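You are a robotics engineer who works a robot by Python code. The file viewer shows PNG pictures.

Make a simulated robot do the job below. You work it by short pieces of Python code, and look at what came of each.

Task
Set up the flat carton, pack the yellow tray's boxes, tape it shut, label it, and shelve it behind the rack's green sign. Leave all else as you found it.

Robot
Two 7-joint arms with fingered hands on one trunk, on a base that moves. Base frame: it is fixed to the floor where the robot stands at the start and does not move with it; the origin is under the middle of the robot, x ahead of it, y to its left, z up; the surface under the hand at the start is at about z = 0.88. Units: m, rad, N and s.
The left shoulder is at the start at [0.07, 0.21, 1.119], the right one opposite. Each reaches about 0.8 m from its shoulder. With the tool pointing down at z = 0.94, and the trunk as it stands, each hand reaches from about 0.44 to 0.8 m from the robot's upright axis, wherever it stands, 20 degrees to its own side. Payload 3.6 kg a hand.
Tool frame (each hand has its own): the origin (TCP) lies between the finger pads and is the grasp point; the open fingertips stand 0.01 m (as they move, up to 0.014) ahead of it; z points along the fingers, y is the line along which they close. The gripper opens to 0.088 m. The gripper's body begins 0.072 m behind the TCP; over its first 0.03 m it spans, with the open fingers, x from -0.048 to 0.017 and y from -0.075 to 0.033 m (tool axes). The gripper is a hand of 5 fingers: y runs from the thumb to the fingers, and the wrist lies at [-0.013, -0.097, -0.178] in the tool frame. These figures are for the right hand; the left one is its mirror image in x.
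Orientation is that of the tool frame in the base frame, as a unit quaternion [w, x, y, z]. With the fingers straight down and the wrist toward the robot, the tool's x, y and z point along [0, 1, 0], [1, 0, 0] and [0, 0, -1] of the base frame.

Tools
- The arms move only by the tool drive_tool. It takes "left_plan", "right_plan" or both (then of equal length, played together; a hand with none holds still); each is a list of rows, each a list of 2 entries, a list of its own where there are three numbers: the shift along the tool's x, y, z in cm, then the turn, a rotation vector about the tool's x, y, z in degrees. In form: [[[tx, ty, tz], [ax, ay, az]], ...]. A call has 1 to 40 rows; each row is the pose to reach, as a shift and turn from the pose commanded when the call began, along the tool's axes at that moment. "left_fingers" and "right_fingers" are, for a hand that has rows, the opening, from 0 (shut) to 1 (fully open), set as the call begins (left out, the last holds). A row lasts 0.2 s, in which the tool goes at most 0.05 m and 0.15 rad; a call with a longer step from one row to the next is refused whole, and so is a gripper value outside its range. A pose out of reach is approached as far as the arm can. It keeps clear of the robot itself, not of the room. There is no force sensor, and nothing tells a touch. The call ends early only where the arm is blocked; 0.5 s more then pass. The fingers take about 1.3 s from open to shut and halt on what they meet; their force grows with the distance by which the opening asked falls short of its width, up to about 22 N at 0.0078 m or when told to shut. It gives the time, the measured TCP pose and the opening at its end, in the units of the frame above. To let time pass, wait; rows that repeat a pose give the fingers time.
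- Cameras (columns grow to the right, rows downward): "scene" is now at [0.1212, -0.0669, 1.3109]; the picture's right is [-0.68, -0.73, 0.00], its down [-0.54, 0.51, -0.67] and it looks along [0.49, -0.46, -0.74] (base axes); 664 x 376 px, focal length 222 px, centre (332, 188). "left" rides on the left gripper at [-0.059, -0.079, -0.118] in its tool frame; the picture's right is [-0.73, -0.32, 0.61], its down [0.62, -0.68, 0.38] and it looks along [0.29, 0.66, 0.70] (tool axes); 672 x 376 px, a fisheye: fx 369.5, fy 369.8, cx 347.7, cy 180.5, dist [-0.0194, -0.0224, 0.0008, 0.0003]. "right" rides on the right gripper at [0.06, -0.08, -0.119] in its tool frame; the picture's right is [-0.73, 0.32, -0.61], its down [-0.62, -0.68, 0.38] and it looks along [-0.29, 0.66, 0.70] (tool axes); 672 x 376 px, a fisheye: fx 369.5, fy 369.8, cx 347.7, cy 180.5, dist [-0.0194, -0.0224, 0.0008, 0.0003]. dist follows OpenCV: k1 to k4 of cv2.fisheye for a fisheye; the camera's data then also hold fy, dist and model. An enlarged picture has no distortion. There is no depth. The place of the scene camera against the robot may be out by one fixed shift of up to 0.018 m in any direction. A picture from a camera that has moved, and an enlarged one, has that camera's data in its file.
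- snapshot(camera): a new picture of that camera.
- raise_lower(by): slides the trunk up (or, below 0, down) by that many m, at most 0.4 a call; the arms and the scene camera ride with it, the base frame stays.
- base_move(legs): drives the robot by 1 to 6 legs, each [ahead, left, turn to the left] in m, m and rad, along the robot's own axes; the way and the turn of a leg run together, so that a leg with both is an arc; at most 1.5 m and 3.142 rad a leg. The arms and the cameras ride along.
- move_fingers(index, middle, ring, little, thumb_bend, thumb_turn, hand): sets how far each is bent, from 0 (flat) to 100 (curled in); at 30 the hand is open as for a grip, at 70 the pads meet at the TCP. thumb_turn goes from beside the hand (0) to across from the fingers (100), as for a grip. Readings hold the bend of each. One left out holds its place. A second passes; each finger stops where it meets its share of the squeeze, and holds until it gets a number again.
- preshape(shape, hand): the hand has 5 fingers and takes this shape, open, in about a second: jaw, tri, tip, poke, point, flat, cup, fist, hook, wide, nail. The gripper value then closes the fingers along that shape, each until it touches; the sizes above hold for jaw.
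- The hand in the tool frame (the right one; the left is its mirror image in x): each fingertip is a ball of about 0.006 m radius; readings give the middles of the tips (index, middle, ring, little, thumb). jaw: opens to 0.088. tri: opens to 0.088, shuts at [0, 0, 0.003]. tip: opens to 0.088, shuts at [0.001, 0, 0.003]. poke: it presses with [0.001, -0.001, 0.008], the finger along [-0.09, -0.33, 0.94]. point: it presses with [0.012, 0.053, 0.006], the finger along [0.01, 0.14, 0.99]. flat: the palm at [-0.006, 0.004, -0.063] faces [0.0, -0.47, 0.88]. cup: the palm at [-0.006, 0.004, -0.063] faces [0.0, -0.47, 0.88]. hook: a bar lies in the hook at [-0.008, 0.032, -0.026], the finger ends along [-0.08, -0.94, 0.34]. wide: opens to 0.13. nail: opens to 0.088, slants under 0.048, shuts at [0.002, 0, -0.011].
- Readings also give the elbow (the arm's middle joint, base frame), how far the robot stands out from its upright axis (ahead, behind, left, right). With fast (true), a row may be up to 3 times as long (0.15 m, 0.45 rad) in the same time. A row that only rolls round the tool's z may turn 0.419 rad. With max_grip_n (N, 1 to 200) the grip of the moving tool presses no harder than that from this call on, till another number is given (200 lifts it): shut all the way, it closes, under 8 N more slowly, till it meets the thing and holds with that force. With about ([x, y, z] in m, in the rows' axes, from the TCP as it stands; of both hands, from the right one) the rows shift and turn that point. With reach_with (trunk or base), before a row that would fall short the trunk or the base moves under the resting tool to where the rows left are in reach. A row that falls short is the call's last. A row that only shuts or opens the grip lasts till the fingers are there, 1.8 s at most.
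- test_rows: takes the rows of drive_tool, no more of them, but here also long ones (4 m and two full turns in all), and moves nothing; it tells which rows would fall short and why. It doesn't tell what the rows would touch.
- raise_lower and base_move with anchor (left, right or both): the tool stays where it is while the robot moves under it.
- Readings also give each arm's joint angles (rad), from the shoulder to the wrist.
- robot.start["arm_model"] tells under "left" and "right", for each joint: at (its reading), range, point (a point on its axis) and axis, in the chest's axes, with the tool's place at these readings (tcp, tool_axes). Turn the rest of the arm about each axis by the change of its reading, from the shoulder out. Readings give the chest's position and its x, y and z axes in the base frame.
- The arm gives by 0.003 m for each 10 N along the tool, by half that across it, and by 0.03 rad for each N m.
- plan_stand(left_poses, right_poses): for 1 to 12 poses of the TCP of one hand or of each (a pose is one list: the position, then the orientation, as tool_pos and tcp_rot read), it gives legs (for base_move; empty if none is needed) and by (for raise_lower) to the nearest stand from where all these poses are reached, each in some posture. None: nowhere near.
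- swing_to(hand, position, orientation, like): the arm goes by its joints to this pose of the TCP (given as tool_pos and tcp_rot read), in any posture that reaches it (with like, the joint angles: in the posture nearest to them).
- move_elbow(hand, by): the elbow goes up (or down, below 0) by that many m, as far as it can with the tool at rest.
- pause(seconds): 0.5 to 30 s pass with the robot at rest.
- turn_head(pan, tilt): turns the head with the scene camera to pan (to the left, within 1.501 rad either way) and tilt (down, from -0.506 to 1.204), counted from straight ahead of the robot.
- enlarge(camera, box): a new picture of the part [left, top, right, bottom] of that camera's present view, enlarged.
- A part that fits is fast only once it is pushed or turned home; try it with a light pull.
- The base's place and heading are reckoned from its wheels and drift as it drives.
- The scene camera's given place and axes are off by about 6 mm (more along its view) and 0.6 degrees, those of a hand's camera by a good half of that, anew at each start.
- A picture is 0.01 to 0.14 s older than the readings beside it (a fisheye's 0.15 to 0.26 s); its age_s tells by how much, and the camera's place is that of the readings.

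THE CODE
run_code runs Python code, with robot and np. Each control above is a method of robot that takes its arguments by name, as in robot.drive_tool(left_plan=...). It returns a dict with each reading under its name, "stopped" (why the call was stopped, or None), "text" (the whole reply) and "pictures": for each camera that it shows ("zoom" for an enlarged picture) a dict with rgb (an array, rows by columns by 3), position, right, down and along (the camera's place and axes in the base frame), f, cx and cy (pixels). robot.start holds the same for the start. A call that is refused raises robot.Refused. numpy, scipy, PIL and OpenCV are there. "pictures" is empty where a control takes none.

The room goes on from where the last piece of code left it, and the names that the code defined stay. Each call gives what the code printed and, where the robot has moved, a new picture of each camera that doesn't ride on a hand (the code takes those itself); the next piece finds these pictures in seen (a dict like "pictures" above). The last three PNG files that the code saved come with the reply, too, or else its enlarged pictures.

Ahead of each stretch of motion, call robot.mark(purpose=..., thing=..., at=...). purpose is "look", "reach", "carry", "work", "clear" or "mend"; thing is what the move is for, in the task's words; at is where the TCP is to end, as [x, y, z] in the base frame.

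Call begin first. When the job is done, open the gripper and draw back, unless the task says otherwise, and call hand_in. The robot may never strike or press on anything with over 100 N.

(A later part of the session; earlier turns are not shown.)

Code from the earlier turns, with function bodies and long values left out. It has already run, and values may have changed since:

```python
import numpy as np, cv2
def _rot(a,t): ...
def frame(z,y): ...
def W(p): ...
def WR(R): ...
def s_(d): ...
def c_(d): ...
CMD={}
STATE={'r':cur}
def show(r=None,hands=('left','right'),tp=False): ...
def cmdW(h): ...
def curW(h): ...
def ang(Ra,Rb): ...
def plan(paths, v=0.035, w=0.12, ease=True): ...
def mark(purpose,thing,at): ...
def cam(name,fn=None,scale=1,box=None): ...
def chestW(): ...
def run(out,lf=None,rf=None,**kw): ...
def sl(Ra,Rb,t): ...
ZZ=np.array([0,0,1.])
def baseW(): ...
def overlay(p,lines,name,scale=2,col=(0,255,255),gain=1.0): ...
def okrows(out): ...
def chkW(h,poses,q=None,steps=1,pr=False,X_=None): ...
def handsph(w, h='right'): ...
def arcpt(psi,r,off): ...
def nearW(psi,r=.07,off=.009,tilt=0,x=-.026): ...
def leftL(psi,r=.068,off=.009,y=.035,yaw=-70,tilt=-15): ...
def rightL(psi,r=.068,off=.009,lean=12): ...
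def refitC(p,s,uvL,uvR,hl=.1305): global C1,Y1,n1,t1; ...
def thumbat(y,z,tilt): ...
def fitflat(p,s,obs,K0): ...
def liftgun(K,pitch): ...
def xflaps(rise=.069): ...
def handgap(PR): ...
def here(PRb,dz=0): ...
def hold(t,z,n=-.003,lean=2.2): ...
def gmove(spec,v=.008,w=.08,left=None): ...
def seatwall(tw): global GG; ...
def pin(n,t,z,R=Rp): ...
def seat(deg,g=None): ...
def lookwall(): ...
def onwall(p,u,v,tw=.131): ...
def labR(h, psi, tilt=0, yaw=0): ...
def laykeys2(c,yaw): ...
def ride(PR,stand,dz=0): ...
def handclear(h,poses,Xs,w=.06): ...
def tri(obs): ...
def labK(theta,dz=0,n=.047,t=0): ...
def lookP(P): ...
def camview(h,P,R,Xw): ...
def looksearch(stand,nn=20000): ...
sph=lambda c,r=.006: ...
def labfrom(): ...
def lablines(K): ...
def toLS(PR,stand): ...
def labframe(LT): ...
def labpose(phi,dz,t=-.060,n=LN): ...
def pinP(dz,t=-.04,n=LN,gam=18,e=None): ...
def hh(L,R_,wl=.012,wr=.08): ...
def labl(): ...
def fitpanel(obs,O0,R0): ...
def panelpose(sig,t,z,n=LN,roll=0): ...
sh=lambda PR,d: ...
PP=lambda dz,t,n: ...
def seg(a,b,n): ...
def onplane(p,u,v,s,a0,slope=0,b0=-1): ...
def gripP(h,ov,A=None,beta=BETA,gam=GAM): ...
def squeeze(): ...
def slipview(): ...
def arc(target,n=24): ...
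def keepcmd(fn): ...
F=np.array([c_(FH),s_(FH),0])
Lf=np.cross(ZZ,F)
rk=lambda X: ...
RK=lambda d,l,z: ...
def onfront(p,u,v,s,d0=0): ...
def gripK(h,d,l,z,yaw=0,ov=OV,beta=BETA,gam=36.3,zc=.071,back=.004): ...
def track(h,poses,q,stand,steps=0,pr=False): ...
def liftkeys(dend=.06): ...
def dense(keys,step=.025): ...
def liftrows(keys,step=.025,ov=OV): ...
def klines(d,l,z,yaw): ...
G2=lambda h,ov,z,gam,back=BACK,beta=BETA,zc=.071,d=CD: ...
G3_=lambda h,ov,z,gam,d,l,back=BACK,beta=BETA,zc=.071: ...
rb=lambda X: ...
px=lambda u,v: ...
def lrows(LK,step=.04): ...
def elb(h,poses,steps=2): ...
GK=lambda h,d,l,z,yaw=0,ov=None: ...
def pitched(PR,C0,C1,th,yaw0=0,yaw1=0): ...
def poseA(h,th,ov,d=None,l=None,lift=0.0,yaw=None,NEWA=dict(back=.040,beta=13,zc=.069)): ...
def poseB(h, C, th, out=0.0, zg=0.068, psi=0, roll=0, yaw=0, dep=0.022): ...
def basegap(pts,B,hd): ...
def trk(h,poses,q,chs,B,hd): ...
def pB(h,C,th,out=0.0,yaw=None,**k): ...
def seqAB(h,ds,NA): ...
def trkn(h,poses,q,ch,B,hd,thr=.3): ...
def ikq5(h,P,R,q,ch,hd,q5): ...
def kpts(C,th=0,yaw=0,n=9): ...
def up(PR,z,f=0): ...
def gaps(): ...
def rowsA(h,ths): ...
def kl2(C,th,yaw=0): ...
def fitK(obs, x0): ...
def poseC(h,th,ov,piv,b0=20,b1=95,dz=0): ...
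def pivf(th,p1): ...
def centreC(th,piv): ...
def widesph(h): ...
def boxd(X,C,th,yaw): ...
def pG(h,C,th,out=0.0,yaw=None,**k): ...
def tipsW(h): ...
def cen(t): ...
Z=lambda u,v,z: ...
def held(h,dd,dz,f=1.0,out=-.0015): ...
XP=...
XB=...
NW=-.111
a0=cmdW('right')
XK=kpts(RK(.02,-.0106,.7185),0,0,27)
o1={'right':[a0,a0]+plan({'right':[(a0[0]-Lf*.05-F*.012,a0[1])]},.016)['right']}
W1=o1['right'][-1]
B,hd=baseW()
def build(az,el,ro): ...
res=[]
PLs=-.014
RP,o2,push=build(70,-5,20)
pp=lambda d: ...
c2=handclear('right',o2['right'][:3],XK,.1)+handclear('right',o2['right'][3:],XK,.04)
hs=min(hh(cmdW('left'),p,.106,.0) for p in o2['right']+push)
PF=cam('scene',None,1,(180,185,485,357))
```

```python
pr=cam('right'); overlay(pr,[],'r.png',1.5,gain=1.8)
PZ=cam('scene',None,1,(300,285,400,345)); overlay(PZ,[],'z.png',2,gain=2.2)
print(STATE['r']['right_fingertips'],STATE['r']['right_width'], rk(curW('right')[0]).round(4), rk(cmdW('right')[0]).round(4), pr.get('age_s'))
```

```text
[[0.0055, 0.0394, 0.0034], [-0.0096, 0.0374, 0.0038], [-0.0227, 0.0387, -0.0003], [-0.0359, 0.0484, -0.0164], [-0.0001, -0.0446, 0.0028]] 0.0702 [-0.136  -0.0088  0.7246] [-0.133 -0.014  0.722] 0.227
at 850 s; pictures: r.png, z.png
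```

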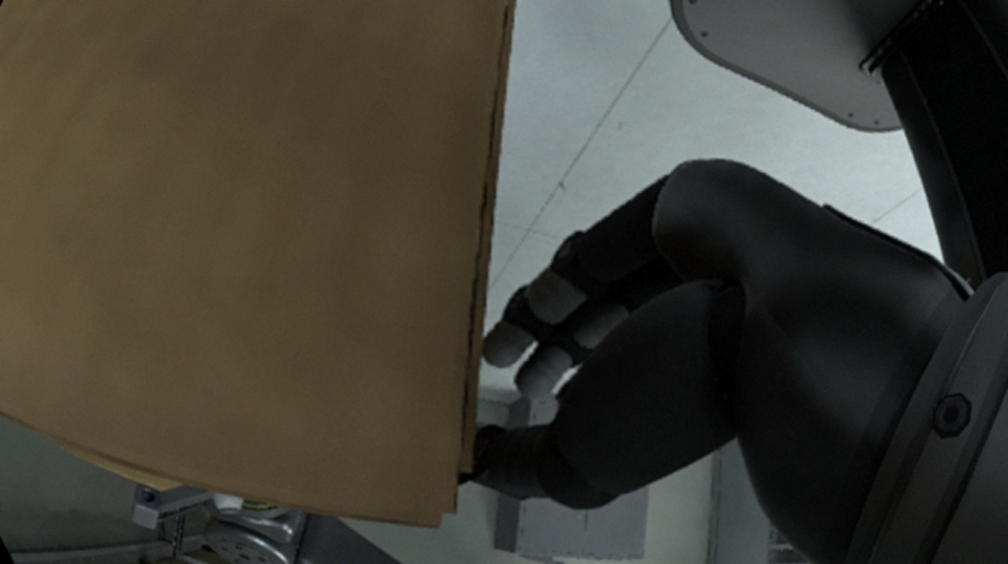

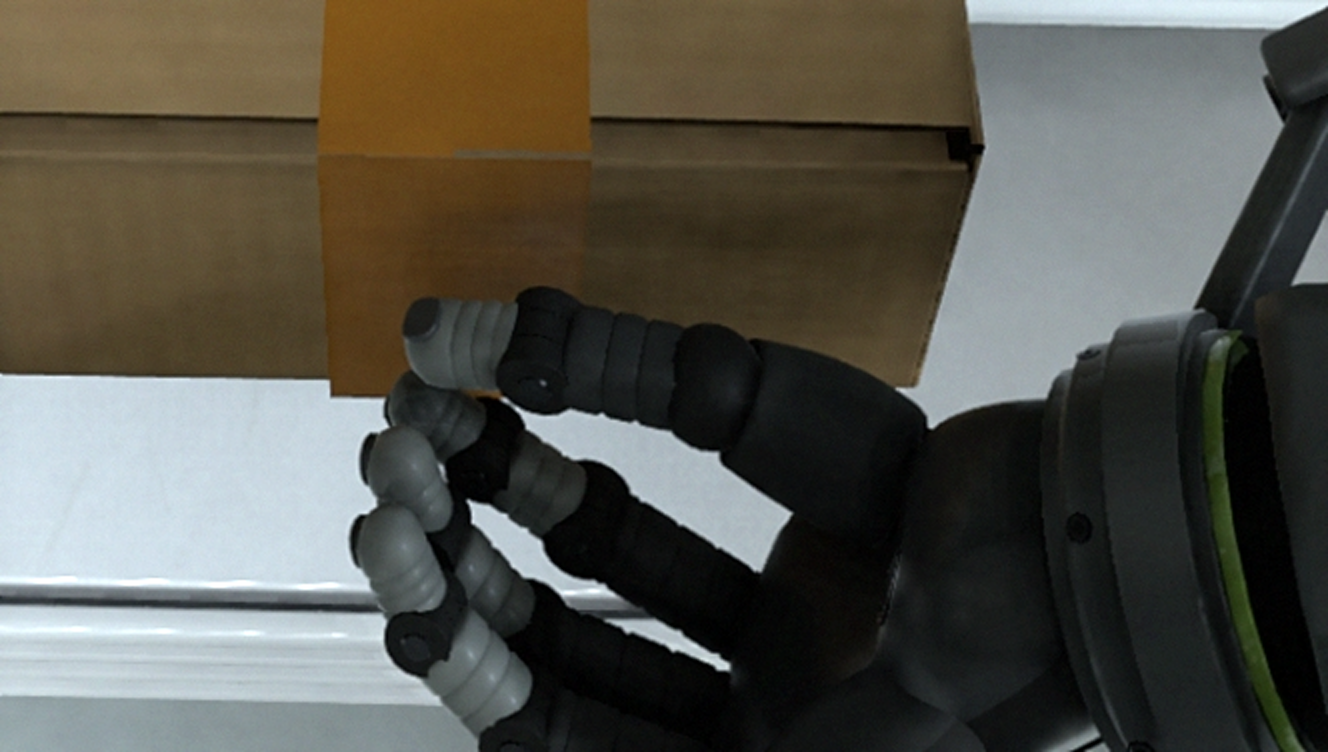

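```python
l0=cmdW('left'); PLs=-.016
ds=np.r_[-.133,-.131,-.126,-.119,-.109,np.linspace(-.096,.006,9),.016,.022,.024]
lo=np.interp(ds,[-.133,-.12,-.075,-.03,.024],[0.001,.006,.008,.04,.05]); lb=np.interp(ds,[-.133,-.075,-.03,.024],[0,0,.02,.09])
out={'right':[pp(d) for d in ds],'left':[(l0[0]+Lf*a-F*b+ZZ*.002,l0[1]) for a,b in zip(lo,lb)]}
print('parcel',min(handclear('left',out['left'],XP,.13)),'beam',min(handclear('left',out['left'],XB,.13)),min(handclear('right',out['right'],XB,.0)),'hands',min(hh(a,b,.13,0) for a,b in zip(out['left'],out['right'])))
C,rad=handsph(0,'right'); dd=boxd(pp(NW-.011)[0]+C@RP.T,RK(.02,-.0135,.7185),0,0)-rad; print(np.sort(dd)[:6].round(3),np.argsort(dd)[:6],'camera',dd[-2:].round(3))
assert okrows(out) and min(handclear('left',out['left'],XP,.13))>.02
mark('work','carton',out['right'][-1][0])
try: run(out,lf=1.0)
except RuntimeError as e: print(e)
show()
PF=cam('scene',None,1,(180,150,485,322)); overlay(PF,klines(.166,-.0135,.667,0),'f.png',2,gain=1.6)
pl=cam('left'); overlay(pl,[],'l.png',1.5,gain=1.8)
```

```text
parcel 0.046 beam 0.012 0.017 hands 0.091
[0.    0.002 0.004 0.005 0.005 0.012] [ 0 16 17  1 18 19] camera [0.045 0.044]
t 854.3 stopped None base [-1.006, -0.3092, -3.121] chest [-0.9881 -0.3681  1.0476]
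left W [-1.3554 -0.5192  0.7244] err mm [1.7 4.8 3.9] deg [0.6 0.3 0. ] w 0.1292 bend [13.0, 15.0, 12.0, 0.0, 0.0, 100.0] q [0.812, 1.114, -1.464, 1.782, 2.426, -0.775, 1.157] elb [-1.14 -0.85  0.94]
right W [-1.5136 -0.404   0.7242] err mm [ 4.1 -3.5  2.2] deg [-0.2 -0.4  0.2] w 0.0001 bend [72.0, 71.0, 71.0, 32.0, 77.0, 100.0] q [1.068, 0.667, -1.614, 1.487, 2.377, -0.513, 2.117] elb [-1.31 -0.01  0.92]
at 854 s; pictures: scene, f.png, l.png
```

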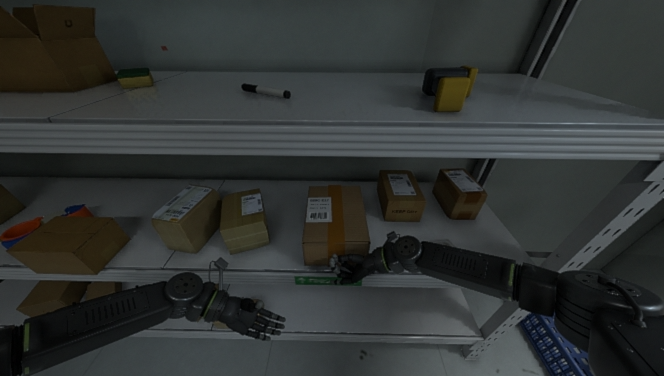

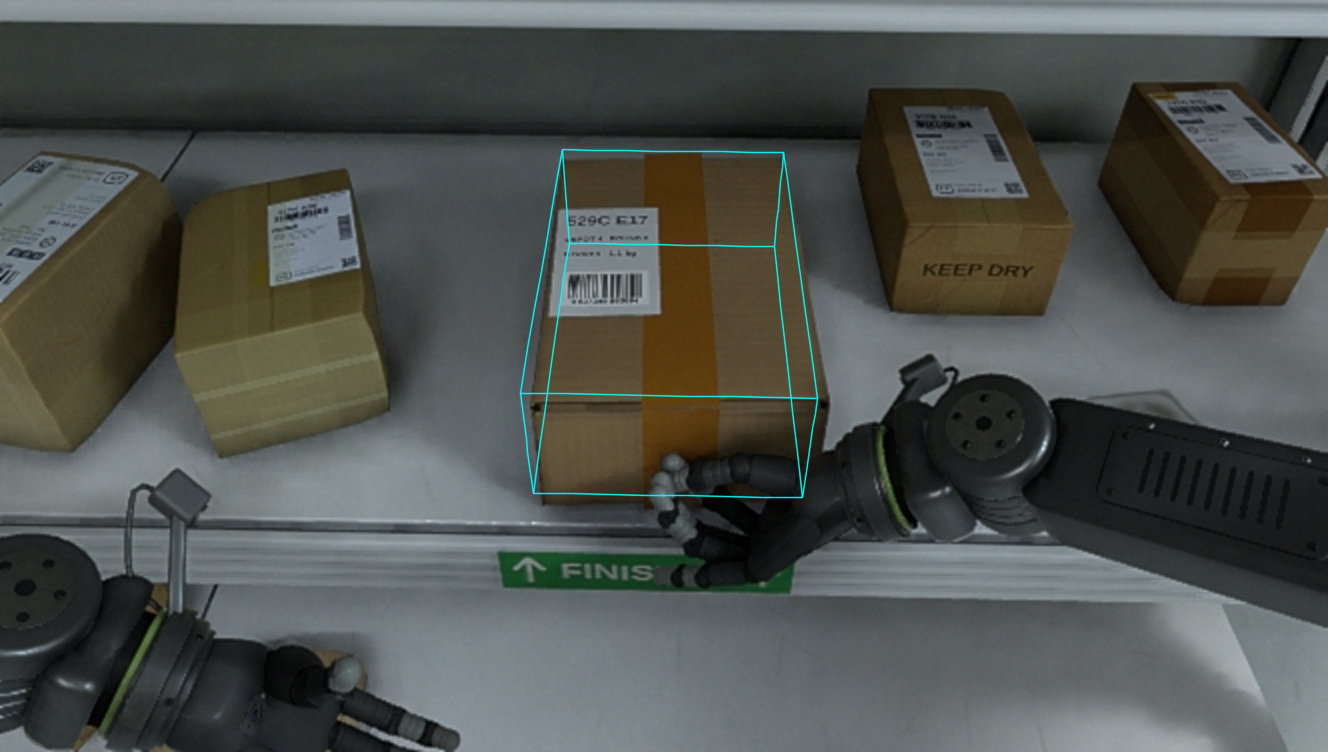

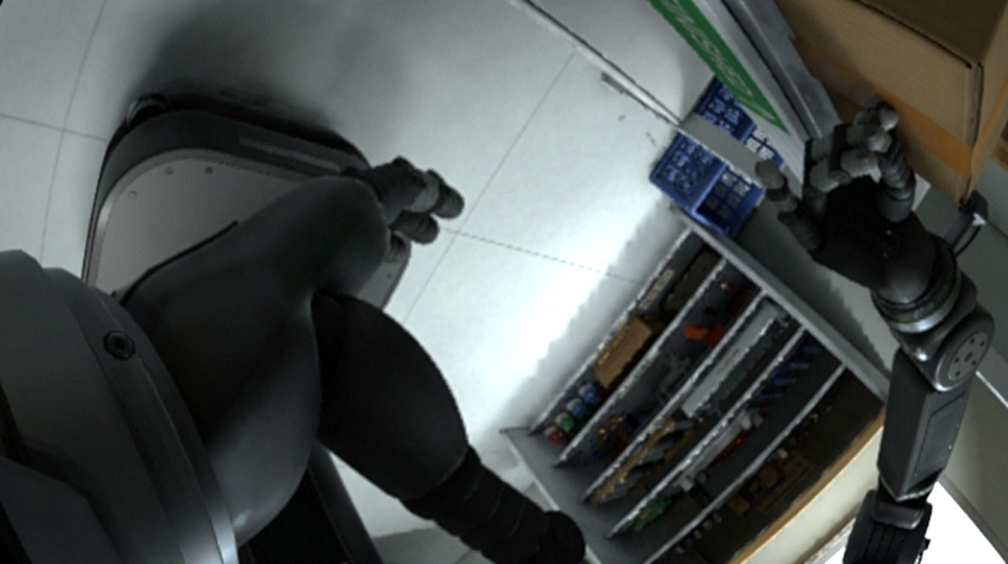

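```python
o3={'right':[pp(d) for d in(.029,.038,.045,.047)]}
keep=CMD['right']; CMD['right']=(W(o3['right'][-1][0]),WR(RP))
o4=plan({'right':[pp(.01),(RK(-.06,-.05,.73),sl(RP,a0[1],.25)),(RK(-.13,-.13,.73),sl(RP,a0[1],.8))]},[.02,.035,.035]); CMD['right']=keep
XQ=np.array([RK(.216,l,z) for l in np.linspace(-.2,-.33,8) for z in np.linspace(.667,.78,8)])
print(chkW('right',o3['right']+o4['right'],X_=np.vstack([XB[::3],XQ]),steps=0)[:2],min(handclear('right',o3['right'],XB,0)),min(handclear('right',o3['right'],XQ,0)),handclear('right',o4['right'],XB,.13),min(hh(cmdW('left'),p,.13,.13) for p in o4['right']))
assert okrows({'right':o3['right']+o4['right']}) and min(handclear('right',o3['right'],XB,0))>.006
mark('work','carton',o3['right'][-1][0]); run(o3)
mark('clear','carton',o4['right'][-1][0]); k=5
run({'right':o4['right'][:k]}); run({'right':o4['right'][k:]},rf=1.0); show()
PF=cam('scene',None,1,(215,155,455,291)); overlay(PF,[],'f.png',2,gain=1.6)
```

```text
(0.45, 0.009) 0.017 0.113 [-0.005, -0.004, 0.012, 0.04, 0.064, 0.082, 0.096, 0.107, 0.111] 0.108
t 858.8 stopped None base [-1.006, -0.3092, -3.121] chest [-0.9888 -0.3666  1.0484]
left W [-1.3556 -0.5192  0.7247] err mm [1.5 4.7 4.2] deg [0.6 0.2 0.2] w 0.1292 bend [13.0, 15.0, 12.0, 0.0, 0.0, 100.0] q [0.81, 1.112, -1.464, 1.777, 2.428, -0.777, 1.154] elb [-1.14 -0.85  0.94]
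right W [-1.3667 -0.2781  0.7321] err mm [ 4.3 -0.9  2.1] deg [-0.4 -0.4 -0.2] w 0.1298 bend [13.0, 15.0, 12.0, 0.0, 0.0, 100.0] q [0.749, 1.148, -1.412, 1.878, 2.377, -0.691, 1.356] elb [-1.2   0.1   0.94]
at 859 s; pictures: scene, f.png
```

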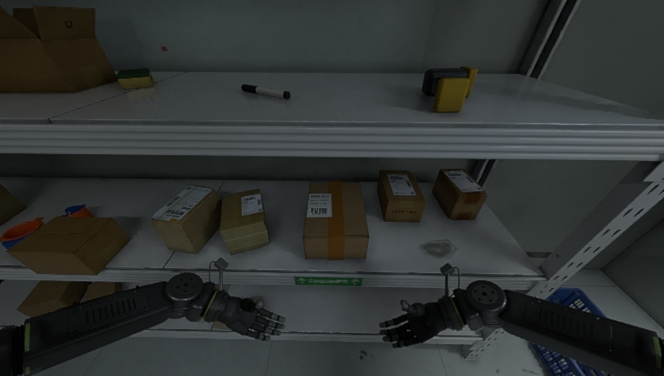

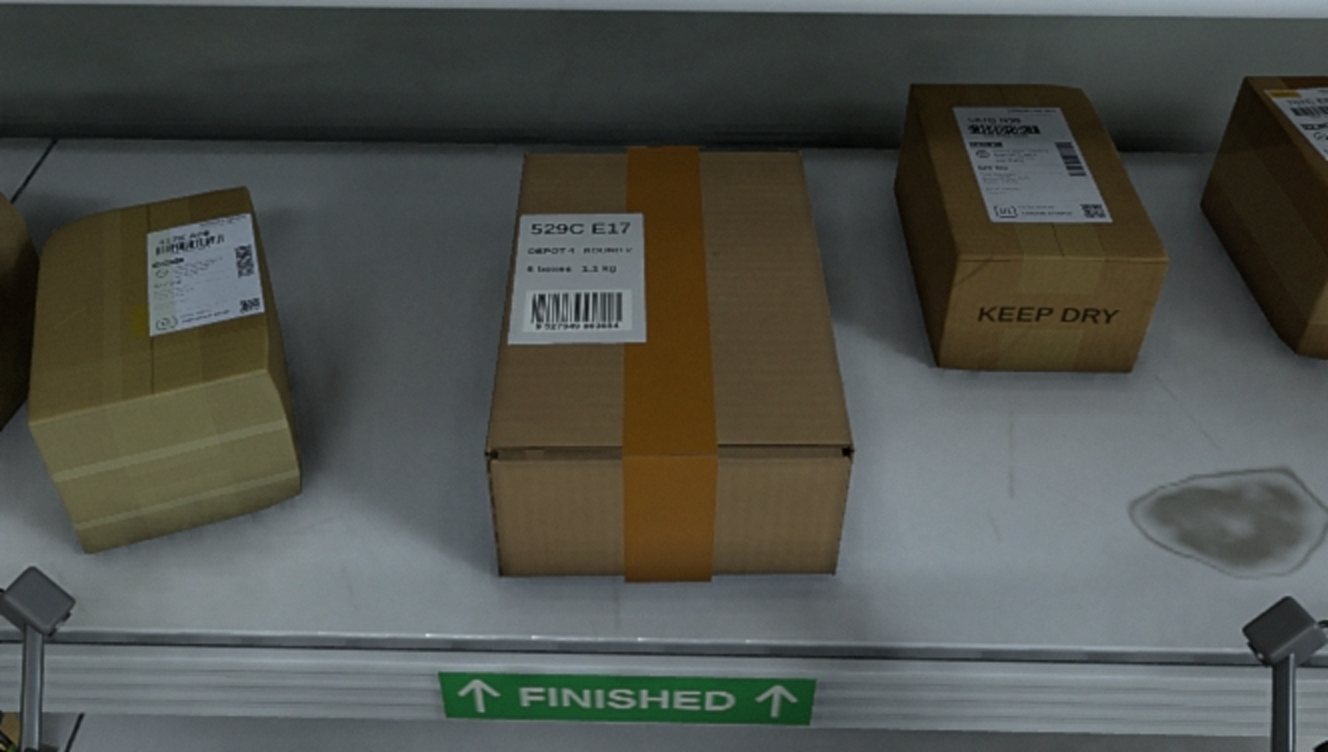

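```python
xK=fitK([(PF,2,(525,153),(1,1,1)),(PF,2,(803,151),(1,-1,1)),(PF,2,(853,451),(-1,-1,1)),(PF,2,(486,453),(-1,1,1)),(PF,2,(500,576),(-1,1,-1)),(PF,2,(837,573),(-1,-1,-1))],[.18,-.02,.72,0,0,0])
print('left parcel',Z(85,552,.667),Z(301,491,.667),'right parcel',Z(938,368,.667),Z(1133,372,.667))
print('sign',[np.round(onfront(PF,u,v,2,0),3).tolist() for u,v in((438,672),(816,679))])
for h in('left','right'): print(h,rk(curW(h)[0]).round(3),STATE['r'][h+'_width'])
PZ=cam('scene',None,1,(280,172,392,268)); overlay(PZ,[],'z.png',2,gain=1.8)
```

```text
fit [ 0.1811 -0.0185  0.7204  0.4656  1.0571 -0.6684] rms mm 0.53
lowest near/far [[0.0497, -0.0215, 0.6704], [0.3117, -0.0167, 0.6683]]
left parcel [0.061, 0.308, 0.667] [0.106, 0.197, 0.667] right parcel [0.216, -0.198, 0.667] [0.215, -0.326, 0.667]
sign [[0.0, 0.1, 0.653], [-0.0, -0.1, 0.653]]
left [-0.13   0.112  0.725] 0.1292
right [-0.134 -0.129  0.732] 0.1298
at 859 s; pictures: z.png
```

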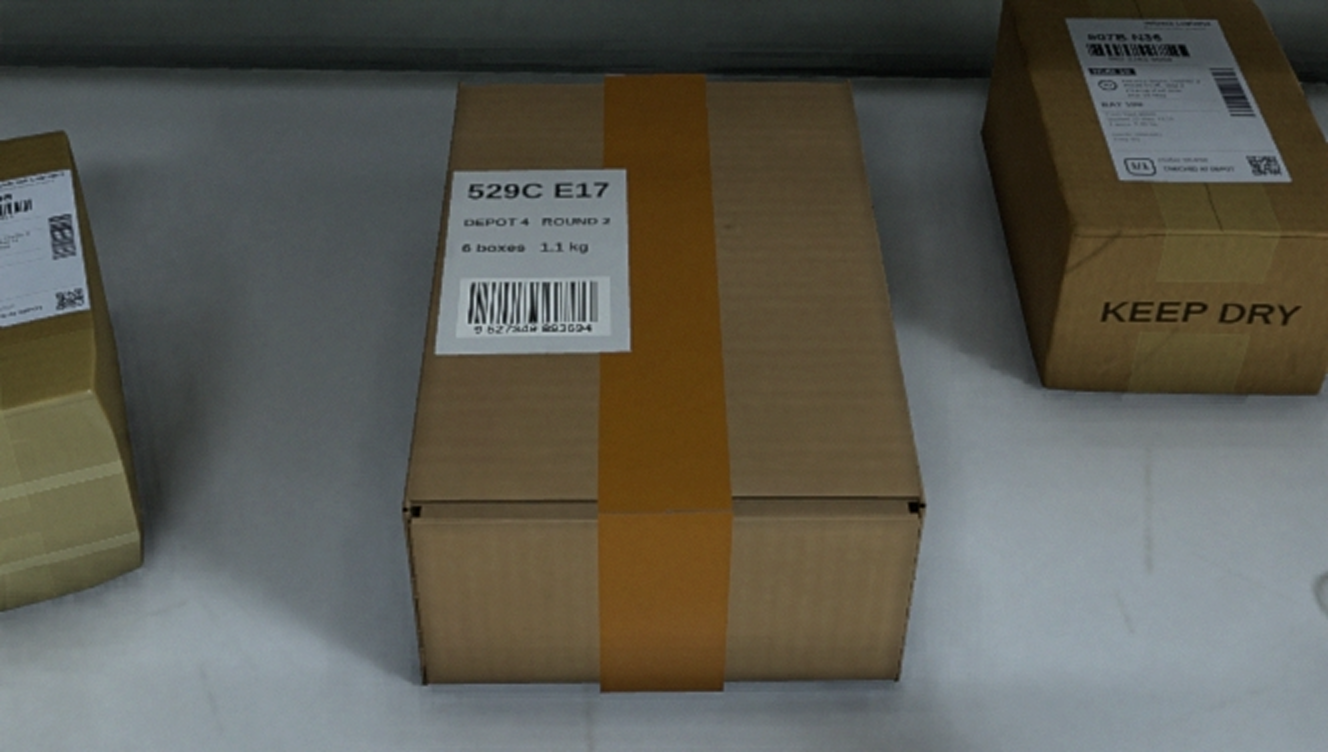

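Request:
hand_in()

```text
Handed in.
```

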